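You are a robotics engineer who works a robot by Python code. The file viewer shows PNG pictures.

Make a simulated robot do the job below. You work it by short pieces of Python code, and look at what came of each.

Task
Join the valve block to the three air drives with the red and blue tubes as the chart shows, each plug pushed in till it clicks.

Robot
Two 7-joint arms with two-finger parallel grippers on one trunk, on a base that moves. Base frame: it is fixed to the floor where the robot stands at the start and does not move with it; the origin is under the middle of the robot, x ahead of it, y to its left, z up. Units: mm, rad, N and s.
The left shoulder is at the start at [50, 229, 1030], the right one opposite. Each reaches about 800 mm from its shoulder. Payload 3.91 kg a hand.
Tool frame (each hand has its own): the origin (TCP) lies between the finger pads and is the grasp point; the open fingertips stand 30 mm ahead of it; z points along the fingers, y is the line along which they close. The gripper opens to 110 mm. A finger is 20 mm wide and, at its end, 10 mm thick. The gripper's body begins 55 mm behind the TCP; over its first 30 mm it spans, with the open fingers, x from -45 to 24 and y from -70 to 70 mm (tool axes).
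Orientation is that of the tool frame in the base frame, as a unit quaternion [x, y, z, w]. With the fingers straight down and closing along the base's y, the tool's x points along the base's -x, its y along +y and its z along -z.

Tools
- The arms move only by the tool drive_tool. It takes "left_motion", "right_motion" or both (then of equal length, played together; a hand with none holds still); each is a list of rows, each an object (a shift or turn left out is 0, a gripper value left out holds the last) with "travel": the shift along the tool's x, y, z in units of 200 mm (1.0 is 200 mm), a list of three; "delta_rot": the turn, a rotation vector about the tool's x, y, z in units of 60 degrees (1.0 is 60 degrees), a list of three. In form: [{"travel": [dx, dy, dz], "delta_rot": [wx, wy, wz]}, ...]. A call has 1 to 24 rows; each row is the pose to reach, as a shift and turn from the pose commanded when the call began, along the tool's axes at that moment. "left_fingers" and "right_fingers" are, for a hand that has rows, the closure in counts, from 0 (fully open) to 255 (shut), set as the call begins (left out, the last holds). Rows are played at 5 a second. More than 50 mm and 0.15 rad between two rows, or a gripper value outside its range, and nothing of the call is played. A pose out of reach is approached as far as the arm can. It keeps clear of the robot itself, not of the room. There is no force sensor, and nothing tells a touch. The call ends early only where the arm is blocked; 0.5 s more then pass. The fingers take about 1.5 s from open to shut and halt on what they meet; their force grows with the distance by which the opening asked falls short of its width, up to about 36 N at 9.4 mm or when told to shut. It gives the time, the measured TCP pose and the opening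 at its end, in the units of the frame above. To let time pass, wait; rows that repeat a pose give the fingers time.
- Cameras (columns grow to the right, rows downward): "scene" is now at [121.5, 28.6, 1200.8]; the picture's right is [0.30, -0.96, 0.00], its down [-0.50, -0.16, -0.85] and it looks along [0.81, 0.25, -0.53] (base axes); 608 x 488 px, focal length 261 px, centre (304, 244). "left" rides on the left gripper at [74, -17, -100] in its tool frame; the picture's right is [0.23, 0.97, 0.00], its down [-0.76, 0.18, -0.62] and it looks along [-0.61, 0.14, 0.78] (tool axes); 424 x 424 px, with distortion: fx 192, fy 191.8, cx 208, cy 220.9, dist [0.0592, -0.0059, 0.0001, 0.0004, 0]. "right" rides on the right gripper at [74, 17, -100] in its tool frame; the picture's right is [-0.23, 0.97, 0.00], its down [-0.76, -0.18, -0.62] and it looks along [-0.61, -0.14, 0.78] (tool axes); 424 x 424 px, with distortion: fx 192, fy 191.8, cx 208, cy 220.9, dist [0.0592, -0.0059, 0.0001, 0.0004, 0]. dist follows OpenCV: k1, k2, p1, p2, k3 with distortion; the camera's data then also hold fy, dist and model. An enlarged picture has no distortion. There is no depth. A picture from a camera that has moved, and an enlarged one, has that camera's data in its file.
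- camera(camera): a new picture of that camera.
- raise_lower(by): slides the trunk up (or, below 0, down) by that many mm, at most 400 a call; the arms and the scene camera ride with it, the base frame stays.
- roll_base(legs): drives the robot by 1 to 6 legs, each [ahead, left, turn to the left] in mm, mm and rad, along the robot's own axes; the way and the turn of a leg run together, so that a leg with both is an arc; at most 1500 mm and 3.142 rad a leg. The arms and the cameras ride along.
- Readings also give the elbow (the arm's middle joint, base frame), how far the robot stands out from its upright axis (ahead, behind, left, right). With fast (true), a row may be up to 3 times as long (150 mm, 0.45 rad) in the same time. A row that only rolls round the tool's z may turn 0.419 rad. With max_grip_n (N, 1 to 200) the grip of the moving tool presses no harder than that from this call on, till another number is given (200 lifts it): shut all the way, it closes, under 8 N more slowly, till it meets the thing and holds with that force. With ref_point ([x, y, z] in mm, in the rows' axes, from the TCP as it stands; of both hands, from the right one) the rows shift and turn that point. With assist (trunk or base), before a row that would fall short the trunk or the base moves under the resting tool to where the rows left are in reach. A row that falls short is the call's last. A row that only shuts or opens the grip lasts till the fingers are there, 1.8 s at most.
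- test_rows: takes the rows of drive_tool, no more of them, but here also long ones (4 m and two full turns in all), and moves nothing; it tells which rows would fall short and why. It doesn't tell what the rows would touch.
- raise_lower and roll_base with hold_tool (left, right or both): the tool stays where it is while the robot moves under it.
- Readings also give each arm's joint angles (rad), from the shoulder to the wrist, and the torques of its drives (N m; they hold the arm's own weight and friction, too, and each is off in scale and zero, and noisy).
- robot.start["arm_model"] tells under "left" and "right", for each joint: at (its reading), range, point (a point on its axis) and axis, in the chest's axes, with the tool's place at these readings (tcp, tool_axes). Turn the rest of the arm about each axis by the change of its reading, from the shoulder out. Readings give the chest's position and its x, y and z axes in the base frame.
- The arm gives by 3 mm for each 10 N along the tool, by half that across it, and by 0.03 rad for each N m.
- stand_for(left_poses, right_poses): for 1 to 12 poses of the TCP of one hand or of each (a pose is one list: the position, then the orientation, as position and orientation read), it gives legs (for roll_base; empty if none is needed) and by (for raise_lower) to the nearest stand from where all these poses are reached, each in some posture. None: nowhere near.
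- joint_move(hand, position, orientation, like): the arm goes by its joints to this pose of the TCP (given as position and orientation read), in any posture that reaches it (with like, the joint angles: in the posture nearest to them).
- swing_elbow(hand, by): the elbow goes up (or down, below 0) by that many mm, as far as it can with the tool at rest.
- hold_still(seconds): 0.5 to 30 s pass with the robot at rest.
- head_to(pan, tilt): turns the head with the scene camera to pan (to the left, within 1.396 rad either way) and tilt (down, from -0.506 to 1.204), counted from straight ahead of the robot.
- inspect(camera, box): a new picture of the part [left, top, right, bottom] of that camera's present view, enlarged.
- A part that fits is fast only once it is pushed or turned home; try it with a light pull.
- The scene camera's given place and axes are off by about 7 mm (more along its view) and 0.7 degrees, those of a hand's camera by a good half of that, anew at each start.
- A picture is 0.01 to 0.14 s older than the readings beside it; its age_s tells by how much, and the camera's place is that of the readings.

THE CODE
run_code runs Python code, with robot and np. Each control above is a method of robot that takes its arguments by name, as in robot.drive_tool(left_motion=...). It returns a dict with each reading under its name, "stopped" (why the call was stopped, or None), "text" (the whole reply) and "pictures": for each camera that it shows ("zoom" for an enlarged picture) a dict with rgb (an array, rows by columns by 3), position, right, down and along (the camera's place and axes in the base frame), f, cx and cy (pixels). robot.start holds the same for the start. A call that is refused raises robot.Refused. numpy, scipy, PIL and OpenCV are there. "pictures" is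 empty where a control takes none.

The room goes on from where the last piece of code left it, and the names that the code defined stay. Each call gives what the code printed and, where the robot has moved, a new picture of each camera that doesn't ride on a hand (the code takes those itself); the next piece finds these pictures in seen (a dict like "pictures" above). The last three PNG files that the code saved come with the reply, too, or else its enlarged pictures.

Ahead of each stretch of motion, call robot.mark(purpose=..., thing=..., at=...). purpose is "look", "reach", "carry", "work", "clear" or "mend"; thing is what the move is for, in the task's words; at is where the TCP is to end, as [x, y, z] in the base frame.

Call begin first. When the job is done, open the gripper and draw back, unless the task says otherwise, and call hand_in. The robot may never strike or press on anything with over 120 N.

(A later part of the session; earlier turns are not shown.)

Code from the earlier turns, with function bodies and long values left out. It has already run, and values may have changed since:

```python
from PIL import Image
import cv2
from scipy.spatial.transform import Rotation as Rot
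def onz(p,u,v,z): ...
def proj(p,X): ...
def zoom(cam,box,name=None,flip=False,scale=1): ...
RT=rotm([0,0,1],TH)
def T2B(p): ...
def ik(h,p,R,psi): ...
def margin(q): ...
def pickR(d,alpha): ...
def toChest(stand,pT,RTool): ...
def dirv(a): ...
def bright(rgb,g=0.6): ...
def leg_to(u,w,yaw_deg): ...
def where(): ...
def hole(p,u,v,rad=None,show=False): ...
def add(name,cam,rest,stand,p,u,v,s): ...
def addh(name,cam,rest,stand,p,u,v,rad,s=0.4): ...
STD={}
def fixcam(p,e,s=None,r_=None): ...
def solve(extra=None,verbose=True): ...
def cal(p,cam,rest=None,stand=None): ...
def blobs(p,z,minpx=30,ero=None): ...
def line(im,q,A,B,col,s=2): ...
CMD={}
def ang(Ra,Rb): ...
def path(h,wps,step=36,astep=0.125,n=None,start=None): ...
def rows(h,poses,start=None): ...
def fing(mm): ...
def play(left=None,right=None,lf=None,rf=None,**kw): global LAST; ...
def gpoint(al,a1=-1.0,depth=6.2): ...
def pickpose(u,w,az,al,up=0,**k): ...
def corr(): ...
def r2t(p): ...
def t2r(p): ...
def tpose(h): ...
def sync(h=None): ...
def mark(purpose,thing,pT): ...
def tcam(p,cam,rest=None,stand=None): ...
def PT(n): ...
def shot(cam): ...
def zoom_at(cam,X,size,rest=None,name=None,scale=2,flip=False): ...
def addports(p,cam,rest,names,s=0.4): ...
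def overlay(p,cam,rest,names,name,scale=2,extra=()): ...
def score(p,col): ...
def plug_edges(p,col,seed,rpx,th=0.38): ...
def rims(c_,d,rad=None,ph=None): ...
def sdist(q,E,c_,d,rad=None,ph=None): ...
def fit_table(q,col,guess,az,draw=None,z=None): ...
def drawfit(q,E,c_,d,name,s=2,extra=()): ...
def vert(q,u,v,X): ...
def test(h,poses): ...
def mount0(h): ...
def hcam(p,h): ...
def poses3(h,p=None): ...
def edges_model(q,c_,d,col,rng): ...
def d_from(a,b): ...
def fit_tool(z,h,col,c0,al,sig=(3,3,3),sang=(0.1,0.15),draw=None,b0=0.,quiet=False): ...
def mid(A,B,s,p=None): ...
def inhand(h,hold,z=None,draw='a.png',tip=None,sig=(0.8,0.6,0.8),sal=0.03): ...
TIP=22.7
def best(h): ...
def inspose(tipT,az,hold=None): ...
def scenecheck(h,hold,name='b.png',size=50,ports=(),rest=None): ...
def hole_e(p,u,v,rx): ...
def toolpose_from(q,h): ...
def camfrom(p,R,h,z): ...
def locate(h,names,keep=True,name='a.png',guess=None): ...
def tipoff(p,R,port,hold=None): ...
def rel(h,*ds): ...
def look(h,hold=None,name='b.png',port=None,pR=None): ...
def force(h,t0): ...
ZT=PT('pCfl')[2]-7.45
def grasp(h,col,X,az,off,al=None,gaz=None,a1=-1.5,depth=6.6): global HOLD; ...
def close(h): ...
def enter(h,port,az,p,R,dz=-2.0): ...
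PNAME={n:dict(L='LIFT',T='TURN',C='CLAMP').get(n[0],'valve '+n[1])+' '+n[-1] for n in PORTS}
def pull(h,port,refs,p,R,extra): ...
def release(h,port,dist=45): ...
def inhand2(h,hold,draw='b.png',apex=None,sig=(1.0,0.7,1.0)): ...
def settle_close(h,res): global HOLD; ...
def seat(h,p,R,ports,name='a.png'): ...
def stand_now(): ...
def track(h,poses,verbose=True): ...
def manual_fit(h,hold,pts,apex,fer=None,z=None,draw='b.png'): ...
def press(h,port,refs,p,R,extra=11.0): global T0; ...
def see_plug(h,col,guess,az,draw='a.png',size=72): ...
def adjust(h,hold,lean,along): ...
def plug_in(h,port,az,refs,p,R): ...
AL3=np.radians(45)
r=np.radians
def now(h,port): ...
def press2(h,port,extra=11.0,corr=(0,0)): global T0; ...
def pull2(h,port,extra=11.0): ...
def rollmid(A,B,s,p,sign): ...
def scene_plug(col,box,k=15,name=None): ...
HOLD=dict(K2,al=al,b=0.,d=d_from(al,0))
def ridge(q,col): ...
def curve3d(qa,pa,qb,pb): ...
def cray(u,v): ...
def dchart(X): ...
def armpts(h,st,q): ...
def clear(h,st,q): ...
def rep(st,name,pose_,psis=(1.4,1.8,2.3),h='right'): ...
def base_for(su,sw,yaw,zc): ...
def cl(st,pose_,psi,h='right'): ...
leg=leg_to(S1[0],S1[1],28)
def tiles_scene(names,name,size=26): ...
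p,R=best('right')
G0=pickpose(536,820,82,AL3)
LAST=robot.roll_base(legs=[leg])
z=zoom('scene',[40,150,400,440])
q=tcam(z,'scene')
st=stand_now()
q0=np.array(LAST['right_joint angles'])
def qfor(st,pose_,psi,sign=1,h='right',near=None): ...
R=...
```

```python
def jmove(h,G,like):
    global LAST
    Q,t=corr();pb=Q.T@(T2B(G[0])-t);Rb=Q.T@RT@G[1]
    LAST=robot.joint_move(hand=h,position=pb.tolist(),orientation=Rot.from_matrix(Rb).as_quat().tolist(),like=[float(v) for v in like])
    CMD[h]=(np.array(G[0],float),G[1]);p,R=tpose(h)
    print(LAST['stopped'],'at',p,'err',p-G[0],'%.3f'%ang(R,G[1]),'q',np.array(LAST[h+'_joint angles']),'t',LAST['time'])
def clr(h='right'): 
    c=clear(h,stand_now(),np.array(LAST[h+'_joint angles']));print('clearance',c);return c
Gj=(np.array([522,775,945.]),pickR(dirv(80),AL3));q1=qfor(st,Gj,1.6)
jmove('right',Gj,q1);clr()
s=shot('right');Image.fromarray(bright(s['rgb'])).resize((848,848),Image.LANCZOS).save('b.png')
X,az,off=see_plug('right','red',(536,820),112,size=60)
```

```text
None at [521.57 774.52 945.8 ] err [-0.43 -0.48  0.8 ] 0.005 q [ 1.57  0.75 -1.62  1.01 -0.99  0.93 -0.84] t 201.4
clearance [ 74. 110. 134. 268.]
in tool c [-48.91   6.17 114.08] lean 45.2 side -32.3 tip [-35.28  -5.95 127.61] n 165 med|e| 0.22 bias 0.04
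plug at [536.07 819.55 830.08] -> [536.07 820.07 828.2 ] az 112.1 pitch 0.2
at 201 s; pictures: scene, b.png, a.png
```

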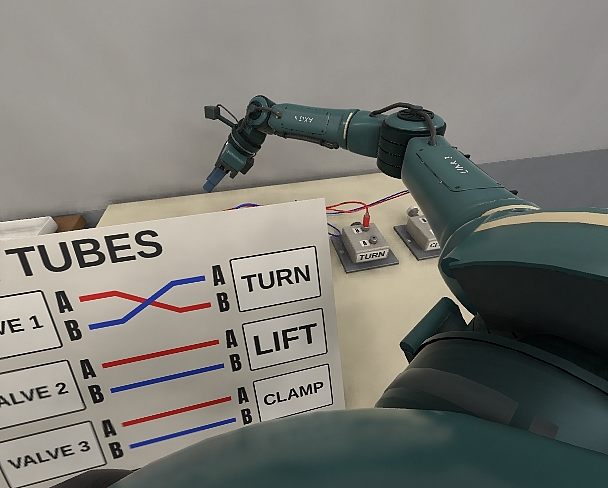

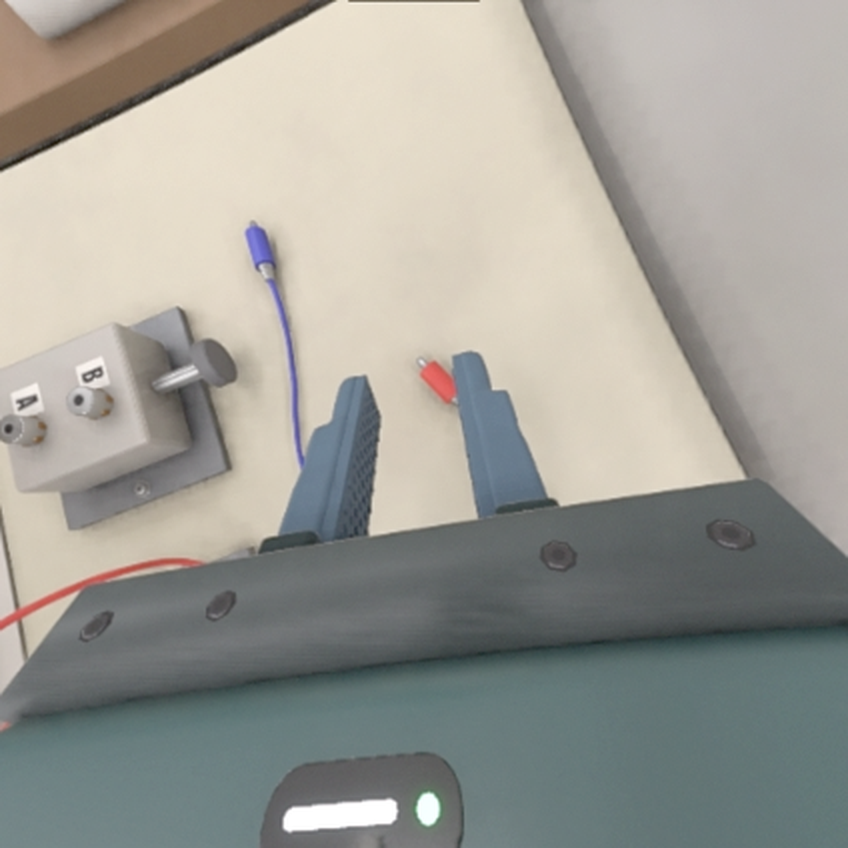

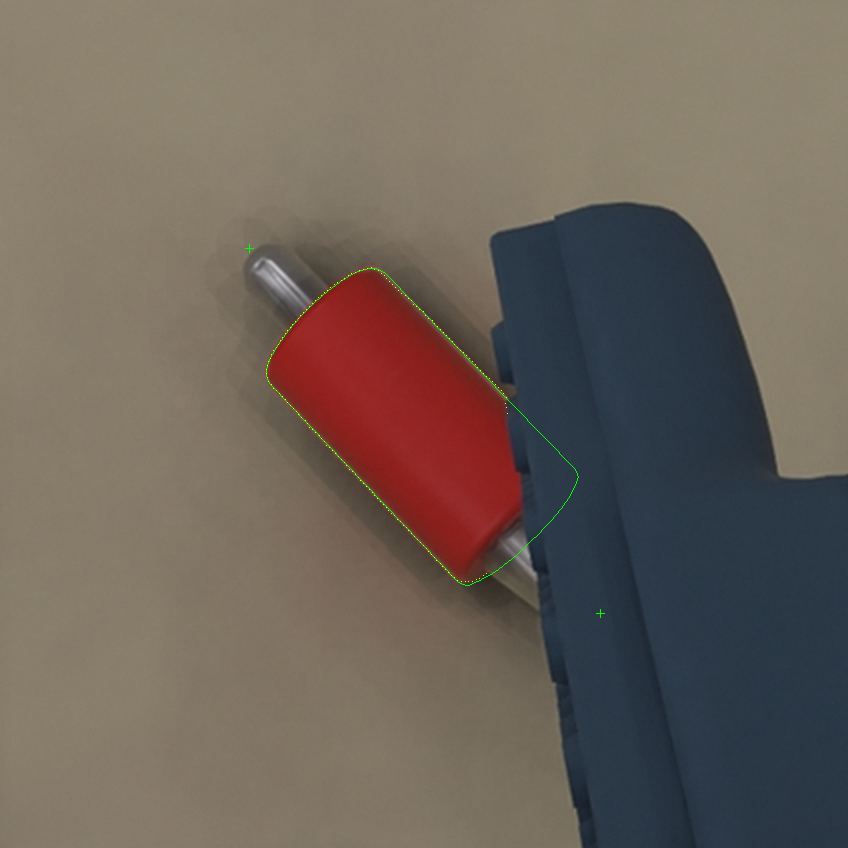

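```python
XR,azR,offR=X,az,off
zb=zoom('right',[100,95,160,155]);qb=tcam(zb,'right');Image.fromarray(bright(zb['rgb'])).resize((848,848),Image.LANCZOS).save('b.png')
g=onz(tcam(shot('right'),'right'),259/2,247/2,ZT+7);XB,azB,_=see_plug('right','blue',g[:2],85,size=50)
p,R=locate('right',['LA','LB'],name='c.png')
for g in(84,87,90):
    G0=pickpose(XR[0],XR[1],g,AL3,a1=-0.5);q_=qfor(st,G0,1.6);print(g,q_,clear('right',st,q_),test('right',[G0]))
```

```text
in tool c [ 33.32 -98.98 196.41] lean 43.5 side -8.3 tip [  48.77 -102.25  212.71] n 190 med|e| 0.17 bias 0.03
plug at [453.12 952.65 830.19] -> [452.42 954.33 828.2 ] az 88.1 pitch -1.5
LA out of view
shift [-0.53 -0.25  0.39] [0.13 0.65 0.59] res [-0.1  0.1]
84 [ 1.37  0.52 -1.56  0.65 -0.89  0.94 -1.16] [ 34.  67.  92. 303.] True
87 [ 1.38  0.48 -1.56  0.55 -0.84  1.01 -1.25] [ 25.  58.  83. 311.] True
90 [ 1.38  0.41 -1.56  0.41 -0.8   1.1  -1.36] [ 12.  46.  71. 318.] True
at 201 s; pictures: scene, b.png, a.png, c.png
```

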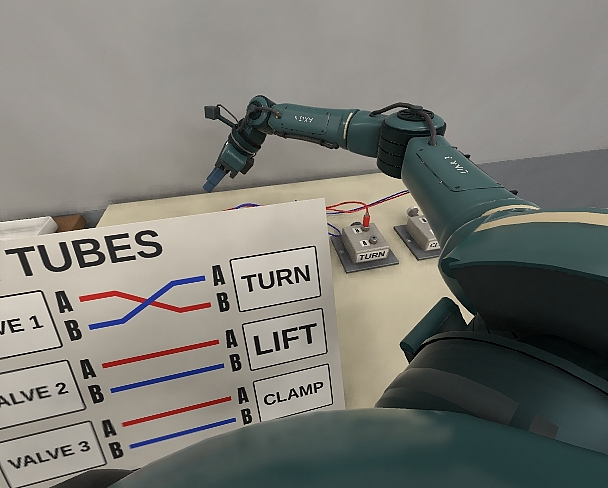

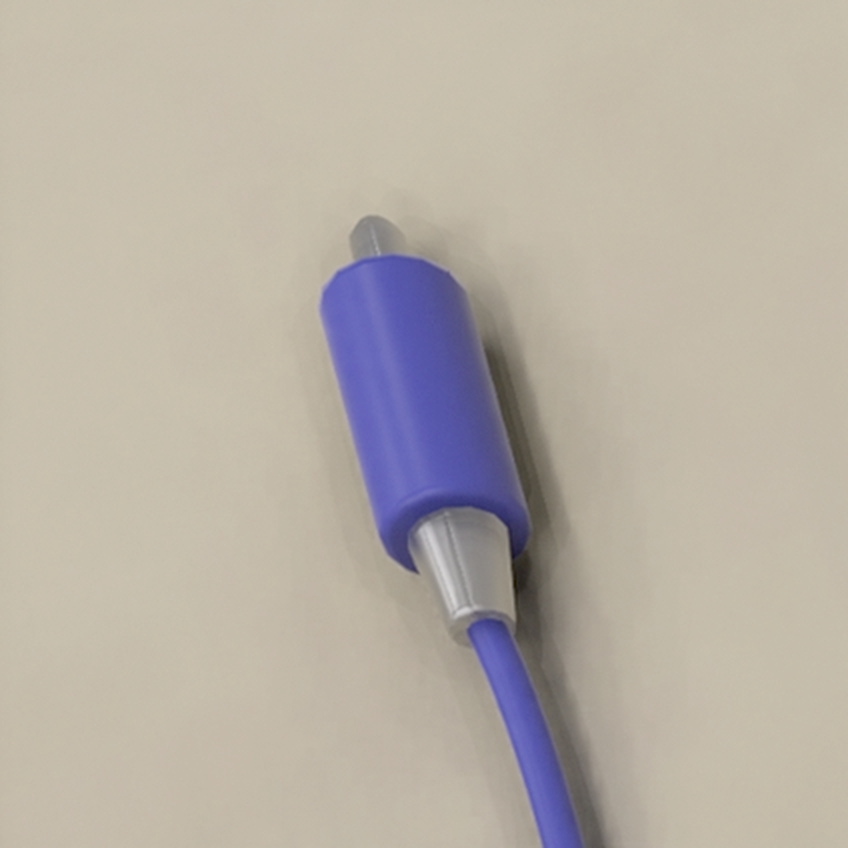

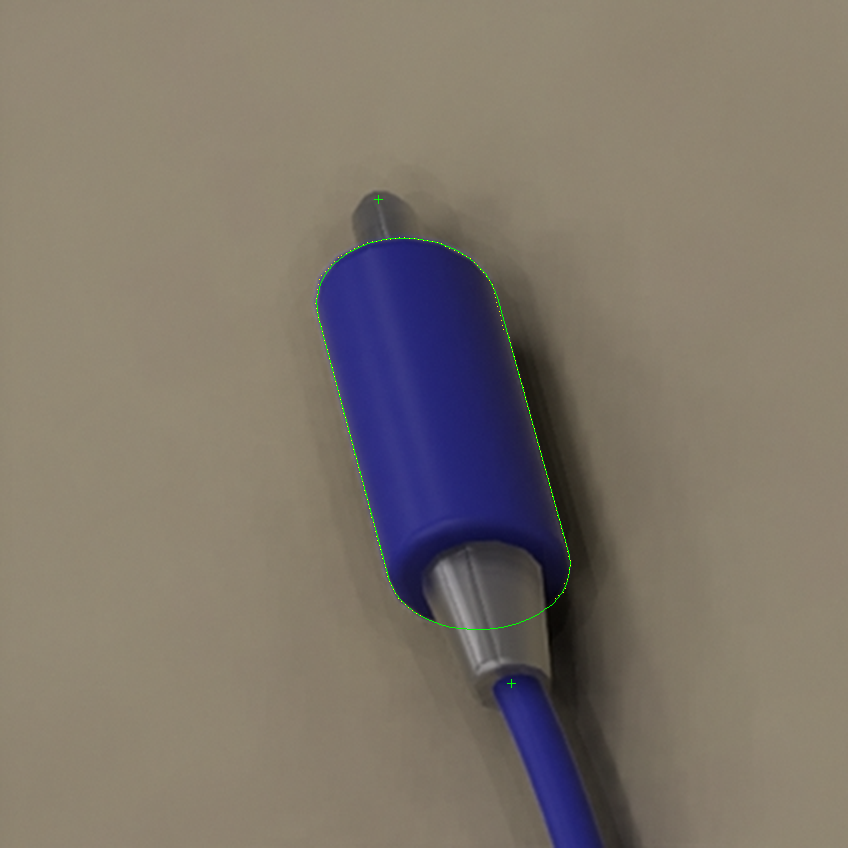

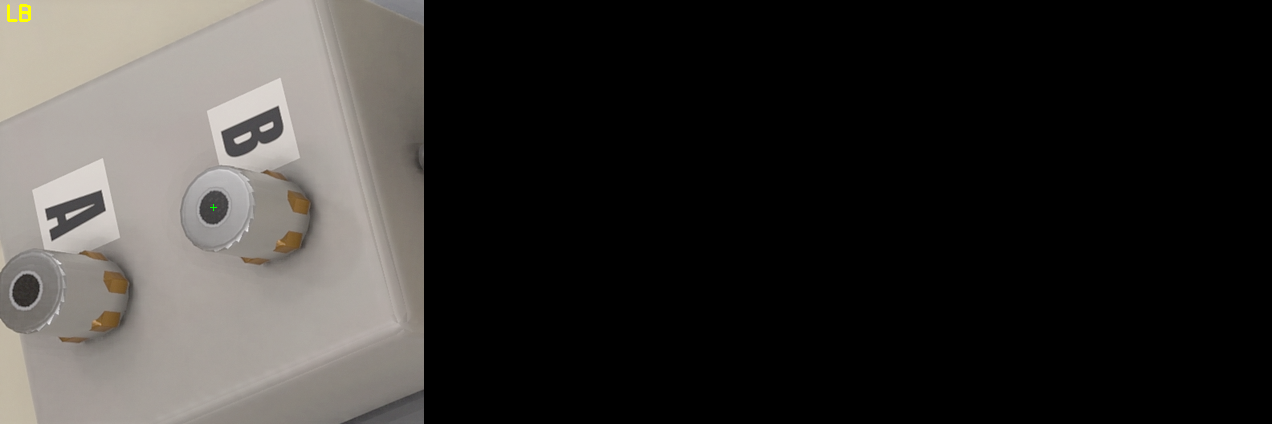

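```python
res=grasp('right','red',XR,azR,offR,al=AL3,gaz=87.5,a1=-0.5,depth=6.0);clr()
```

```text
right at [534.76 805.88 850.1 ] err [-0.4   0.69 -0.21] 0.005 w 29.9 q [ 1.37  0.48 -1.51  0.55 -0.89  1.03 -1.25] elbow [ 269.  535. 1036.] chest z 1092.4 t 203.2
in tool c [-4.68  1.7  23.8 ] lean 44.7 side -24.8 tip [ 9.82 -7.82 38.44] n 185 med|e| 0.17 bias 0.07
depth 8.1 a1 0.6
clearance [ 23.  58.  83. 311.]
at 203 s; pictures: scene, a.png
```

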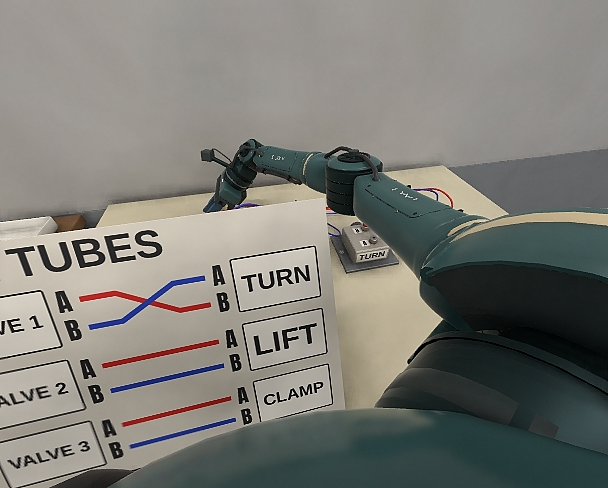

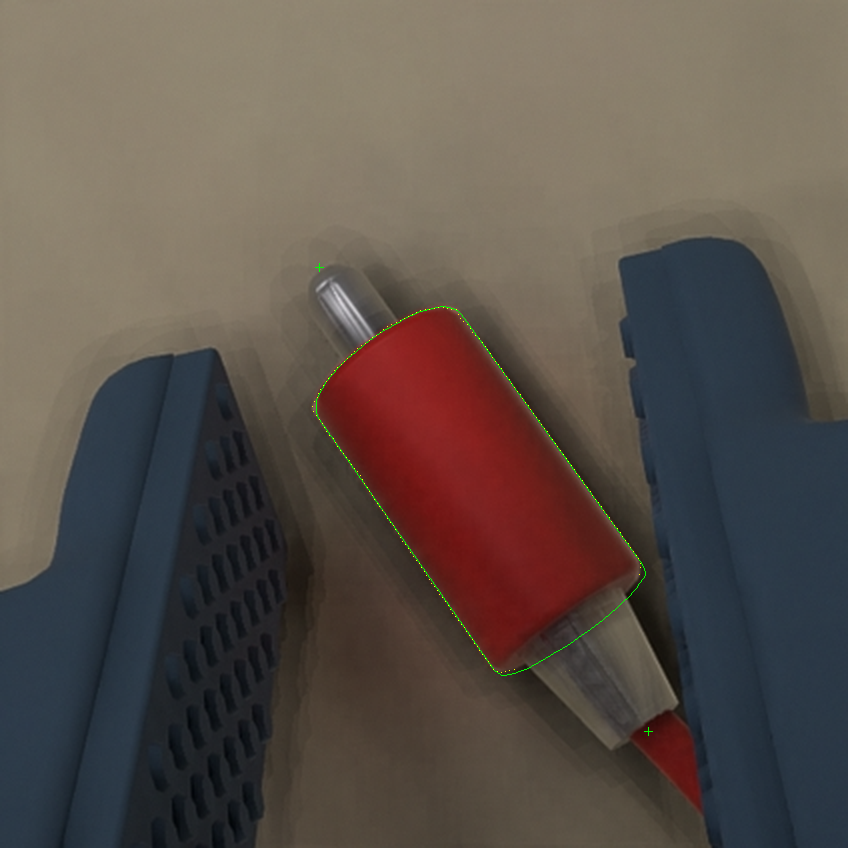

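```python
res=(res[0],gpoint(AL3,-0.8,8.4)+[0,0.2,0])
settle_close('right',res)
H2=inhand('right',dict(HOLD,c=gpoint(AL3,-2.5,6.3)+[0,.2,0]),sig=(1.2,0.6,1.2))
```

```text
right at [535.44 804.8  850.3 ] err [-0.87  0.8   0.2 ] 0.004 w 13.0 q [ 1.37  0.47 -1.51  0.54 -0.89  1.04 -1.25] elbow [ 268.  534. 1040.] chest z 1092.4 t 203.9
in hand c [-3.71 -0.01 27.59] lean 45.1 side -1.3 tip [12.36 -0.54 43.62] n 103 med 0.34 depth 6.1 a1 -2.8
at 204 s; pictures: scene, a.png
```

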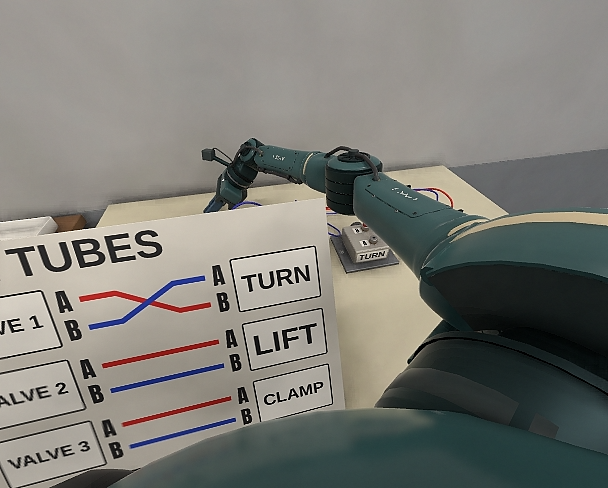

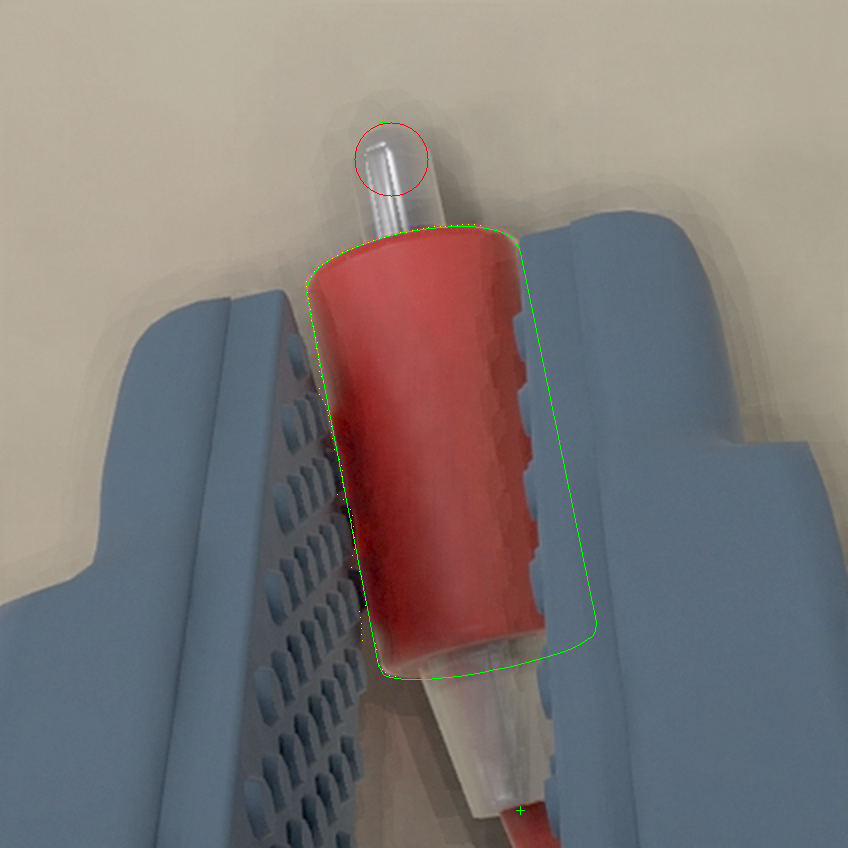

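```python
HOLD=dict(H2,al=AL3,b=0.,d=d_from(AL3,0));A=CMD['right']
GL=inspose(PT('LA')+[0,0,14],-88)
mark('carry','plug of the red tube to '+PNAME['LA'],GL[0])
play(right=path('right',[(A[0]+[-5,-3,20],A[1]),((505,785,895),pickR(dirv(84),r(52)))],step=30))
LAST=robot.raise_lower(by=100);print(LAST['stopped']);sync();where();clr()
zl=zoom('left',[120,0,340,220]);Image.fromarray(bright(zl['rgb'])).resize((1060,1060),Image.LANCZOS).save('a.png')
```

```text
right at [505.11 785.14 894.8 ] err [ 0.11  0.14 -0.2 ] 0.006 w 12.9 q [ 1.52  0.69 -1.66  0.99 -1.05  0.97 -0.85] elbow [ 269.  470. 1078.] chest z 1092.4 t 205.2
None
robot uw [-188.5   689.37] chest [-187.81  691.8  1194.  ] yaw 27.9 t 207.0 stopped None
  left [-191.9  1177.71 1179.8 ] w 109.6 q [ 0.97  1.95 -0.75  1.82  2.54 -1.95 -1.73] elbow [-455. 1141. 1262.]
  right [505.12 784.31 992.6 ] w 12.9 q [ 1.51  0.69 -1.64  0.99 -1.06  0.97 -0.85] elbow [ 269.  472. 1178.]
clearance [100. 122. 145. 267.]
at 207 s; pictures: scene, a.png
```

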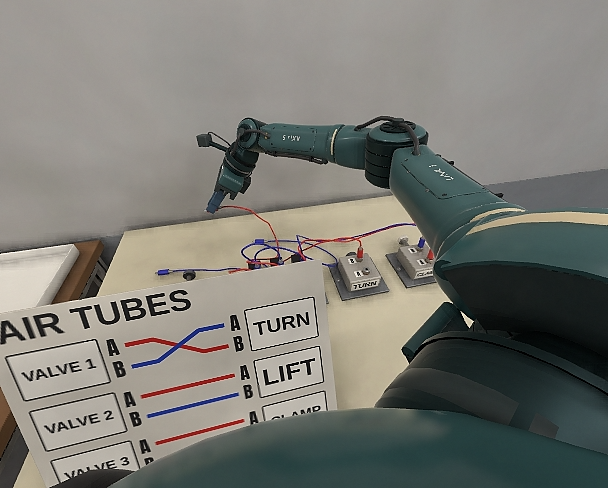

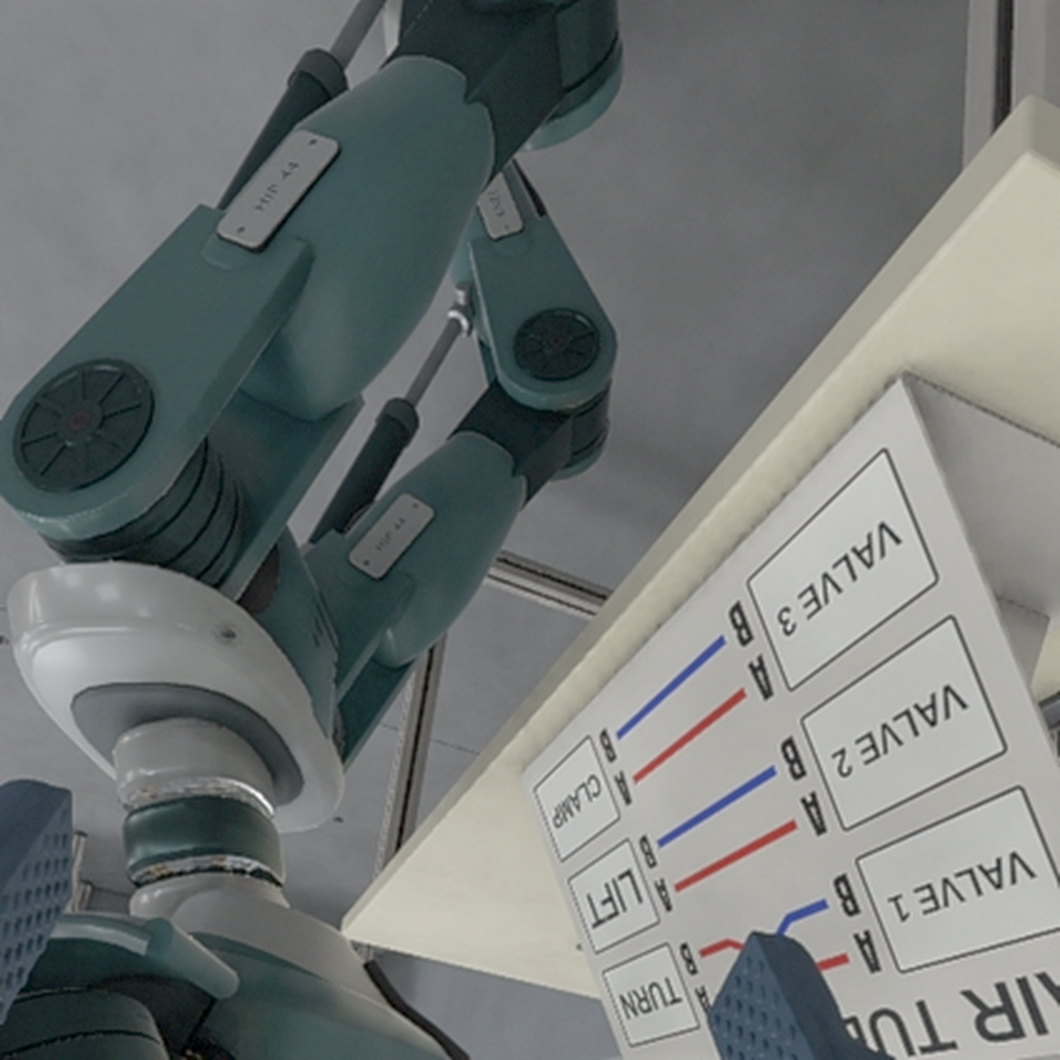

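```python
LAST=robot.raise_lower(by=85);print(LAST['stopped'])
S2=base_for(-50,680,28,1280)
qq=np.array(LAST['right_joint angles']);st=stand_now()
print([clear('right',(st[0],st[1]+k,st[2],st[3]),qq).min() for k in(0,50,100,170)])
if min(clear('right',(st[0]-12,st[1]+k,st[2],st[3]),qq).min() for k in(0,50,100,170))>40:
    LAST=robot.roll_base(legs=[leg_to(S2[0],S2[1]-2,28)]);print(LAST['stopped'])
    STD[4]=STD[3].copy();STAND=4
sync();where();clr()
z=zoom('scene',[130,130,430,370]);Image.fromarray(bright(z['rgb'])).resize((1216,976),Image.LANCZOS).save('a.png')
```

```text
the arm was blocked (the scanner: something stands in the trunk's way); the commanded pose is now the measured one
[np.float64(100.0), np.float64(65.0), np.float64(43.0), np.float64(40.0)]
robot uw [-188.5   689.37] chest [-187.92  691.72 1194.  ] yaw 27.9 t 207.3 stopped the arm was blocked (the scanner: something stands in the trunk's way); the commanded pose is now the measured one
  left [-192.02 1177.62 1180.  ] w 109.6 q [ 0.97  1.95 -0.75  1.82  2.54 -1.95 -1.73] elbow [-455. 1141. 1262.]
  right [505.   784.12 993.1 ] w 12.9 q [ 1.51  0.69 -1.64  0.99 -1.06  0.97 -0.85] elbow [ 270.  469. 1177.]
clearance [100. 122. 145. 267.]
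at 207 s; pictures: scene, a.png
```

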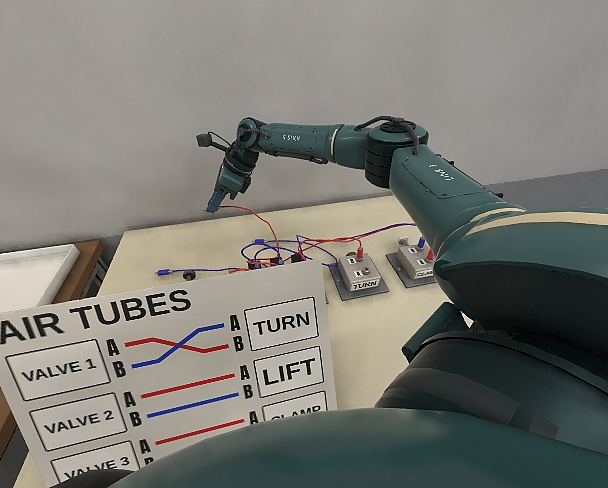

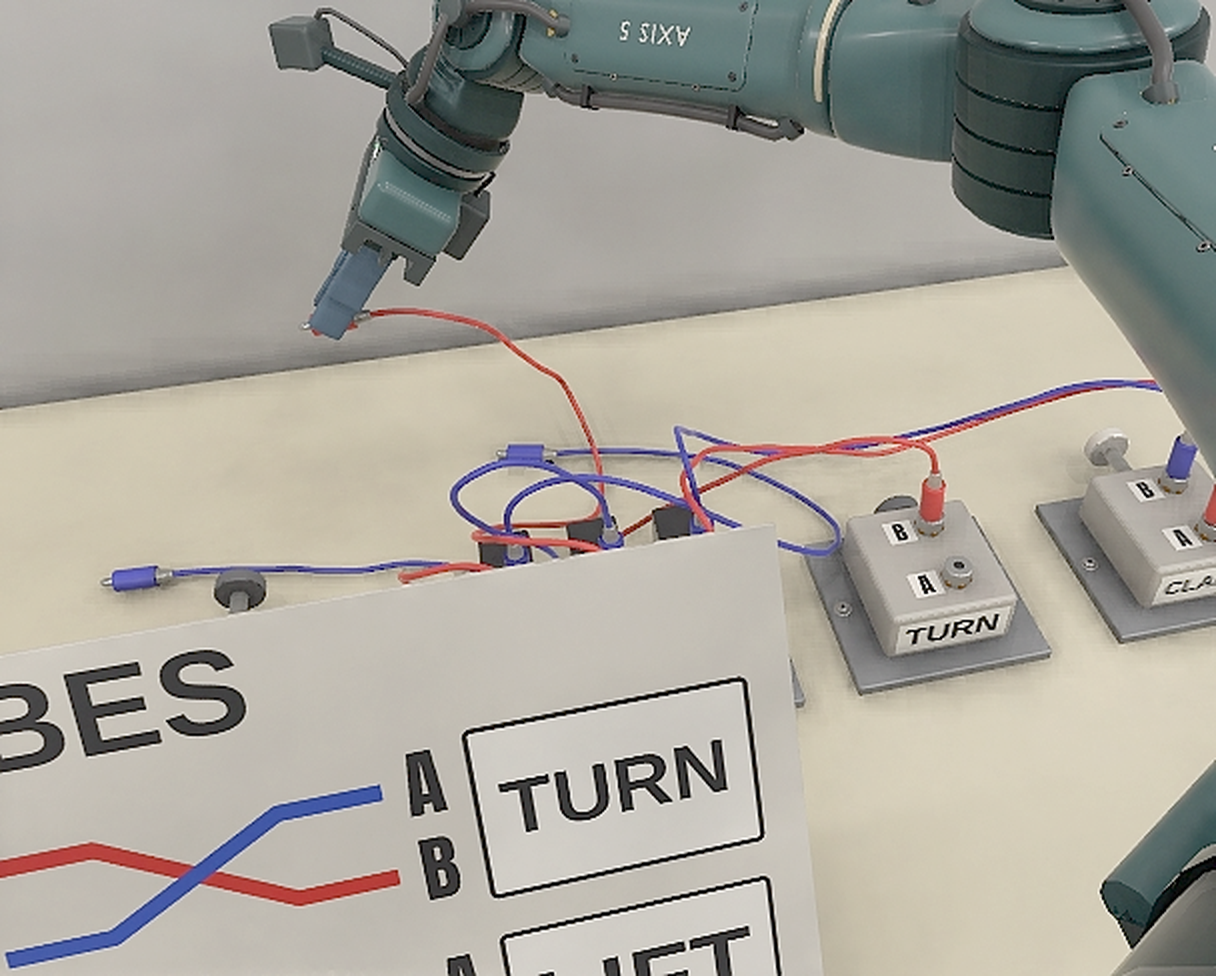

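```python
S2=base_for(-64,690,28,1280);print(S2)
qq=np.array(LAST['right_joint angles']);st=stand_now()
cs=[clear('right',(st[0]+(S2[0]-st[0])*k,st[1]+(S2[1]-st[1])*k,st[2],st[3]),qq) for k in(0,.3,.6,1)];print(cs)
if np.min(cs)>30:
    LAST=robot.roll_base(legs=[leg_to(S2[0],S2[1]-2,28)]);print(LAST['stopped'])
    STD[4]=STD[3].copy();STAND=4
    if not LAST['stopped']:
        LAST=robot.raise_lower(by=84);print(LAST['stopped'])
sync();where();clr()
z=zoom('scene',[160,130,480,386]);Image.fromarray(bright(z['rgb'])).resize((1216,976),Image.LANCZOS).save('a.png')
```

```text
(np.float64(-215.65636752091535), np.float64(868.7214206253998), np.float64(0.4886921905584123), 1280)
[array([100., 122., 145., 267.]), array([ 64.,  83., 108., 259.]), array([ 42.,  56.,  81., 250.]), array([ 39.,  45.,  70., 240.])]
None
None
robot uw [-214.49  860.75] chest [-214.73  864.71 1277.1 ] yaw 28.0 t 211.3 stopped None
  left [-219.61 1351.61 1263.6 ] w 109.6 q [ 0.98  1.95 -0.75  1.82  2.54 -1.95 -1.73] elbow [-482. 1315. 1348.]
  right [ 479.45  958.37 1077.9 ] w 12.9 q [ 1.51  0.69 -1.64  0.99 -1.06  0.97 -0.85] elbow [ 245.  645. 1260.]
clearance [122. 117. 142. 247.]
at 211 s; pictures: scene, a.png
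```

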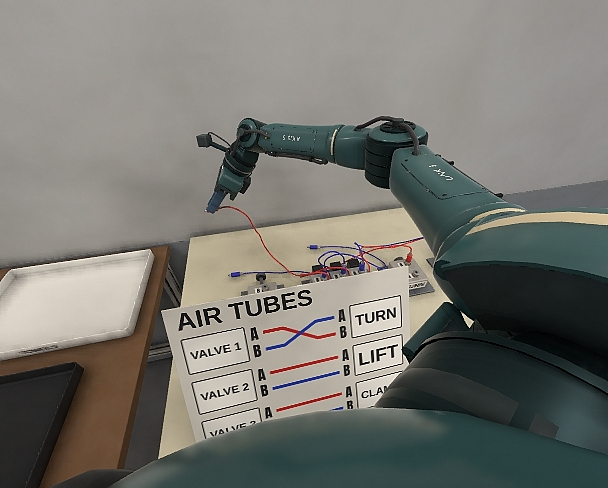

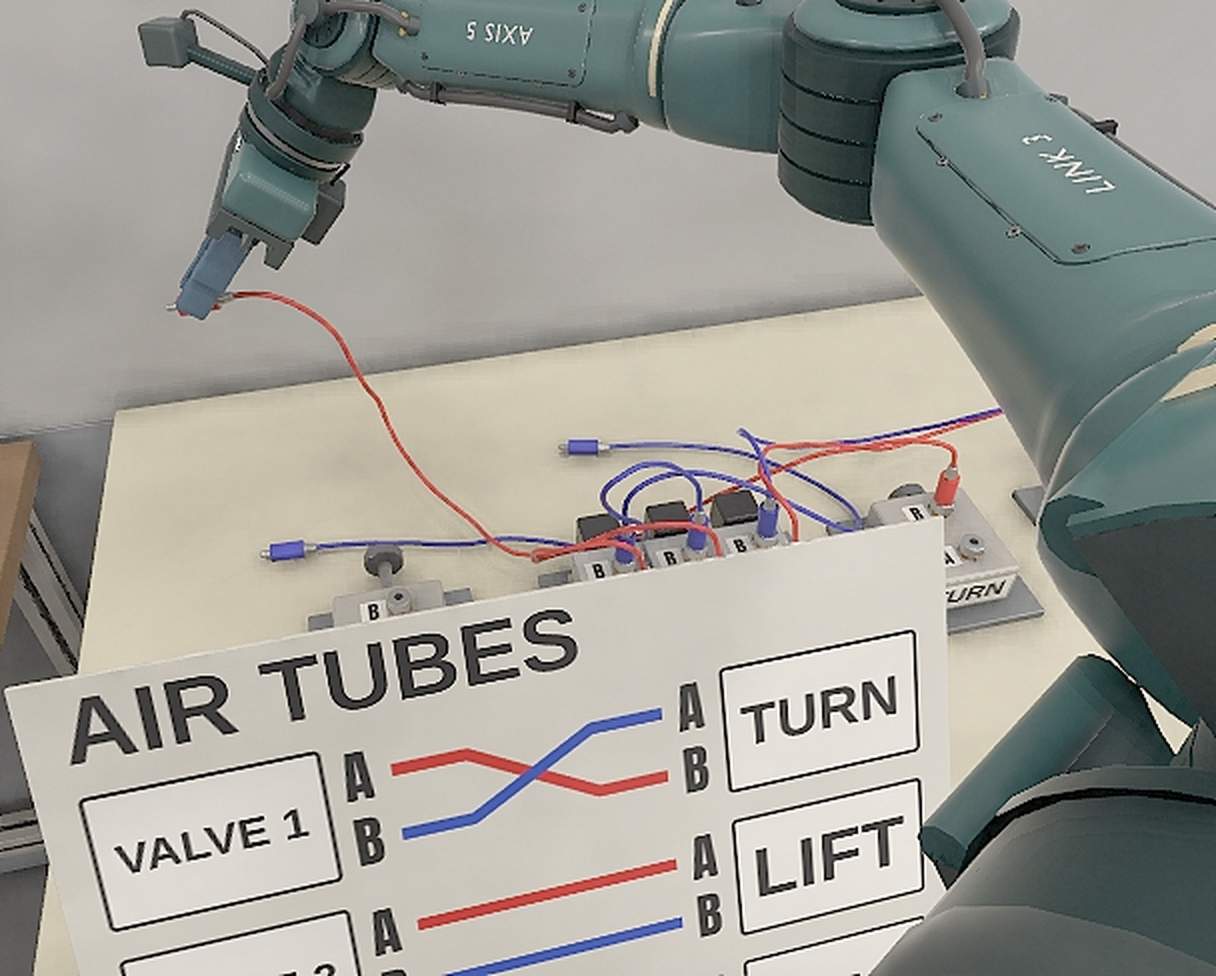

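```python
q=tcam(z,'scene');print(proj(q,[[169,611,1084],[169,1030,1084],PT('LB'),PT('TA')])*2,'seen (942,518) (5,687) (399,596) (973,542)')
st=stand_now();A=CMD['right'];azi=-88
G=inspose(PT('LA')+[0,0,14],azi);G1=inspose(PT('LA')+[6,6,75],azi)
W=[mid(A,G,.55,(385,930,1050)),G1]
P=path('right',W,astep=0.13);print(len(P),test('right',P),test('right',W+[G,inspose(PT('LA')-[0,0,22],azi)]))
for x in P[::3]+[G1,G]:
    print(x[0].round(),[ (k,int(clear('right',st,qfor(st,x,k)).min()),round(qfor(st,x,k)[5],2)) for k in(1.5,1.8,2.1)])
```

```text
[[944.13 516.14]
 [ 11.69 683.4 ]
 [401.08 595.97]
 [974.92 541.4 ]] seen (942,518) (5,687) (399,596) (973,542)
13 True True
[ 472.  957. 1077.] [(1.5, 103, np.float64(1.08)), (1.8, 140, np.float64(0.94)), (2.1, 164, np.float64(0.84))]
[ 429.  944. 1067.] [(1.5, 111, np.float64(1.35)), (1.8, 149, np.float64(1.19)), (2.1, 175, np.float64(1.04))]
[ 386.  930. 1051.] [(1.5, 105, np.float64(1.66)), (1.8, 146, np.float64(1.48)), (2.1, 158, np.float64(1.31))]
[ 343.  915. 1024.] [(1.5, 81, np.float64(1.94)), (1.8, 111, np.float64(1.77)), (2.1, 110, np.float64(1.59))]
[306. 900. 993.] [(1.5, 46, np.float64(2.14)), (1.8, 71, np.float64(1.98)), (2.1, 71, np.float64(1.8))]
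[306. 900. 993.] [(1.5, 46, np.float64(2.14)), (1.8, 71, np.float64(1.98)), (2.1, 71, np.float64(1.8))]
[300. 894. 932.] [(1.5, 15, np.float64(2.03)), (1.8, 54, np.float64(1.88)), (2.1, 60, np.float64(1.72))]
at 211 s; pictures: scene
```

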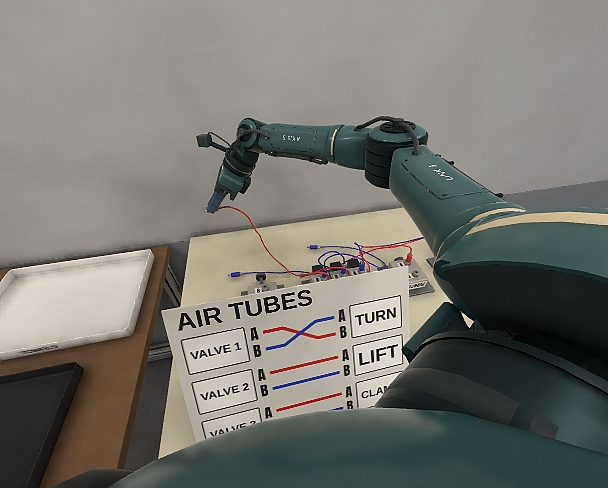

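```python
CHe2=np.array([0,425,0.])
def psi_now(h='right'):
    S,E,W_,t,R=armpts(h,stand_now(),np.array(LAST[h+'_joint angles']));n=(W_-S)/np.linalg.norm(W_-S);m=np.array([0,0,-1.]);m=m-(m@n)*n;e=E-S-((E-S)@n)*n
    return np.arccos(m@e/np.linalg.norm(m)/np.linalg.norm(e))
print(psi_now())
play(right=P);clr();print('psi',psi_now())
s=shot('right');Image.fromarray(bright(s['rgb'])).resize((848,848),Image.LANCZOS).save('c.png')
H2=inhand2('right',HOLD)
p,R=locate('right',['LA','LB']);print(tipoff(p,R,'LA'))
```

```text
1.6430094584451422
right at [304.96 900.04 994.1 ] err [-0.72 -0.24  0.8 ] 0.004 w 12.9 q [ 1.64  0.21 -2.23  1.21 -1.42  1.77 -0.2 ] elbow [ 230.  788. 1282.] chest z 1275.5 t 214.2
clearance [139. 133.  87.  70.]
psi 2.156256344305273
in hand c [-3.73 -0.12 27.5 ] lean 44.8 side -2.6 tip [12.25 -1.17 43.58] n 78 med 0.56 depth 6.2 a1 -2.6
apex [375.03 130.22] contrast 30
in hand c [-3.76 -0.12 27.5 ] lean 43.0 side -2.8 tip [11.71 -1.25 44.07] n 78 med 0.43 depth 6.3 a1 -2.4
LA rejected [25.2  21.27] [21.9 17.8]
shift [ 0.02 -0.45  0.5 ] [-0.41 -0.14 -0.11] res [0.  0.1]
[ 5.19  5.45 76.3 ]
at 214 s; pictures: scene, c.png, b.png, a.png
```

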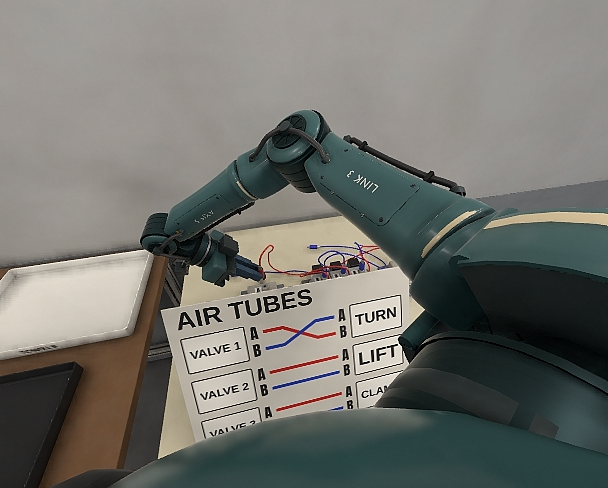

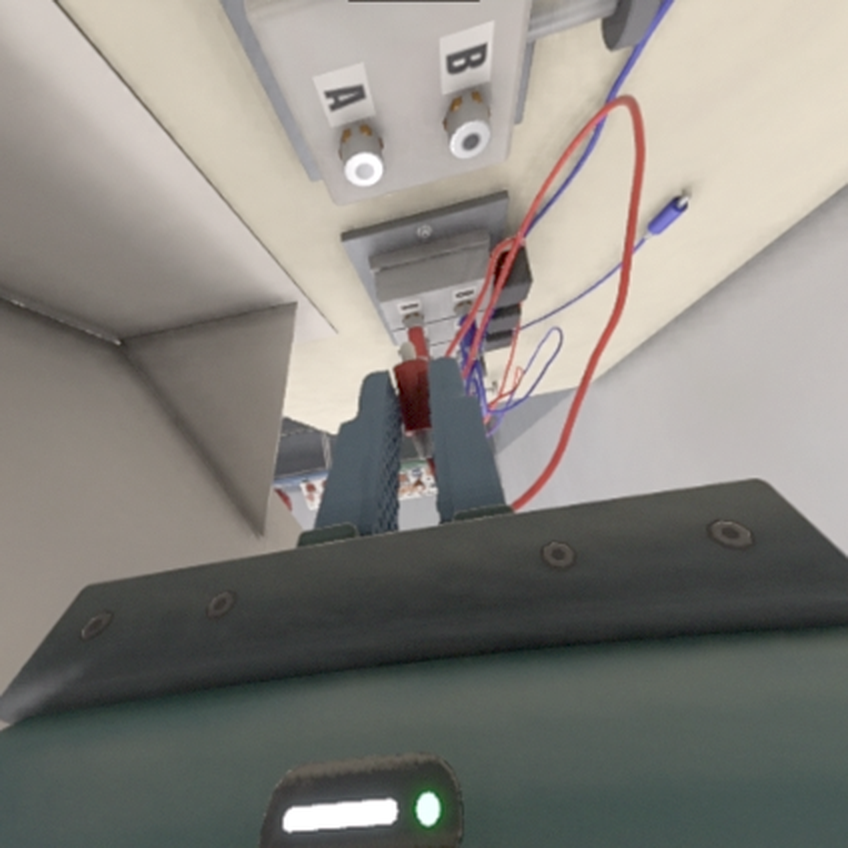

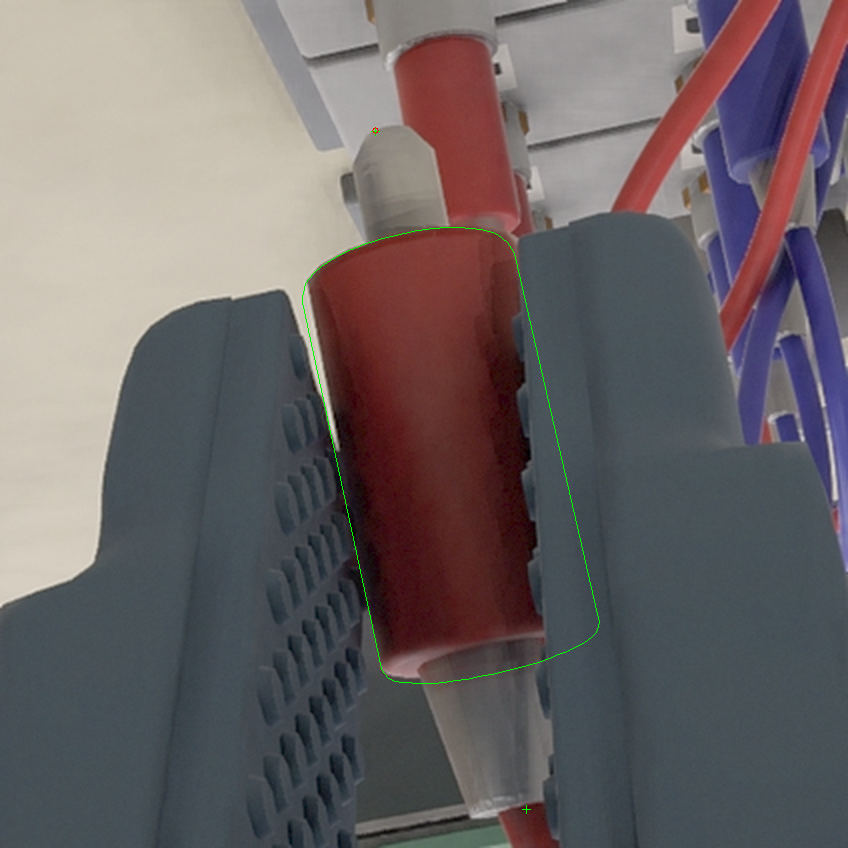

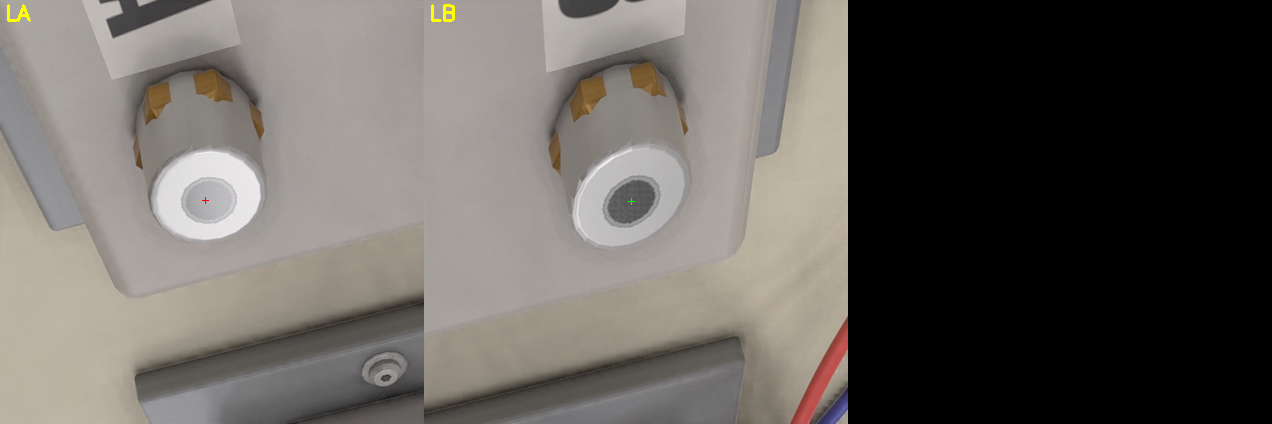

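```python
K=manual_fit('right',HOLD,[(308,290),(315,330),(337,445),(383,665),(330,260),(366,242),(450,227),(490,230),(392,679),(420,679)],(389,125),fer=(511,808))
al=r(45);c=np.array([-4.15,0.05,28.25]);HOLD=dict(H2,c=c,al=al,b=r(-1.0),d=d_from(al,r(-1.0)));HOLD['tip']=c+TIP*HOLD['d']
G=inspose(PT('LA')+[0,0,10],azi);ep=p-CMD['right'][0]
play(right=path('right',[(G[0]-ep*.5,G[1])],step=24));clr()
p,R=locate('right',['LA','LB']);print(tipoff(p,R,'LA'));look('right',port='LA',pR=(p,R),name='c.png')
```

```text
c [-3.94  0.02 27.95] lean 43.4 side -1.7 depth 5.8 a1 -2.7 [ 0.6 -0.1  0.1 -1.8  0.4  0.7 -0.6 -0.7  1.7 -0.4 -1.2  0.1 -0.4 -1.   1.9  0.3]
right at [297.91 894.03 927.5 ] err [-1.85 -1.24 -0.33] 0.003 w 12.9 q [ 1.5   0.17 -2.26  1.12 -1.48  1.68 -0.18] elbow [ 222.  797. 1240.] chest z 1275.5 t 215.5
clearance [105.  91.  57.  63.]
LA rejected [29.96 13.57] [23.63 10.65]
shift [-0.14 -0.51  0.98] [-0.29 -0.23 -0.16] res [0.  0.1]
[-0.57 -0.91 10.25]
at 215 s; pictures: scene, b.png, a.png, c.png
```

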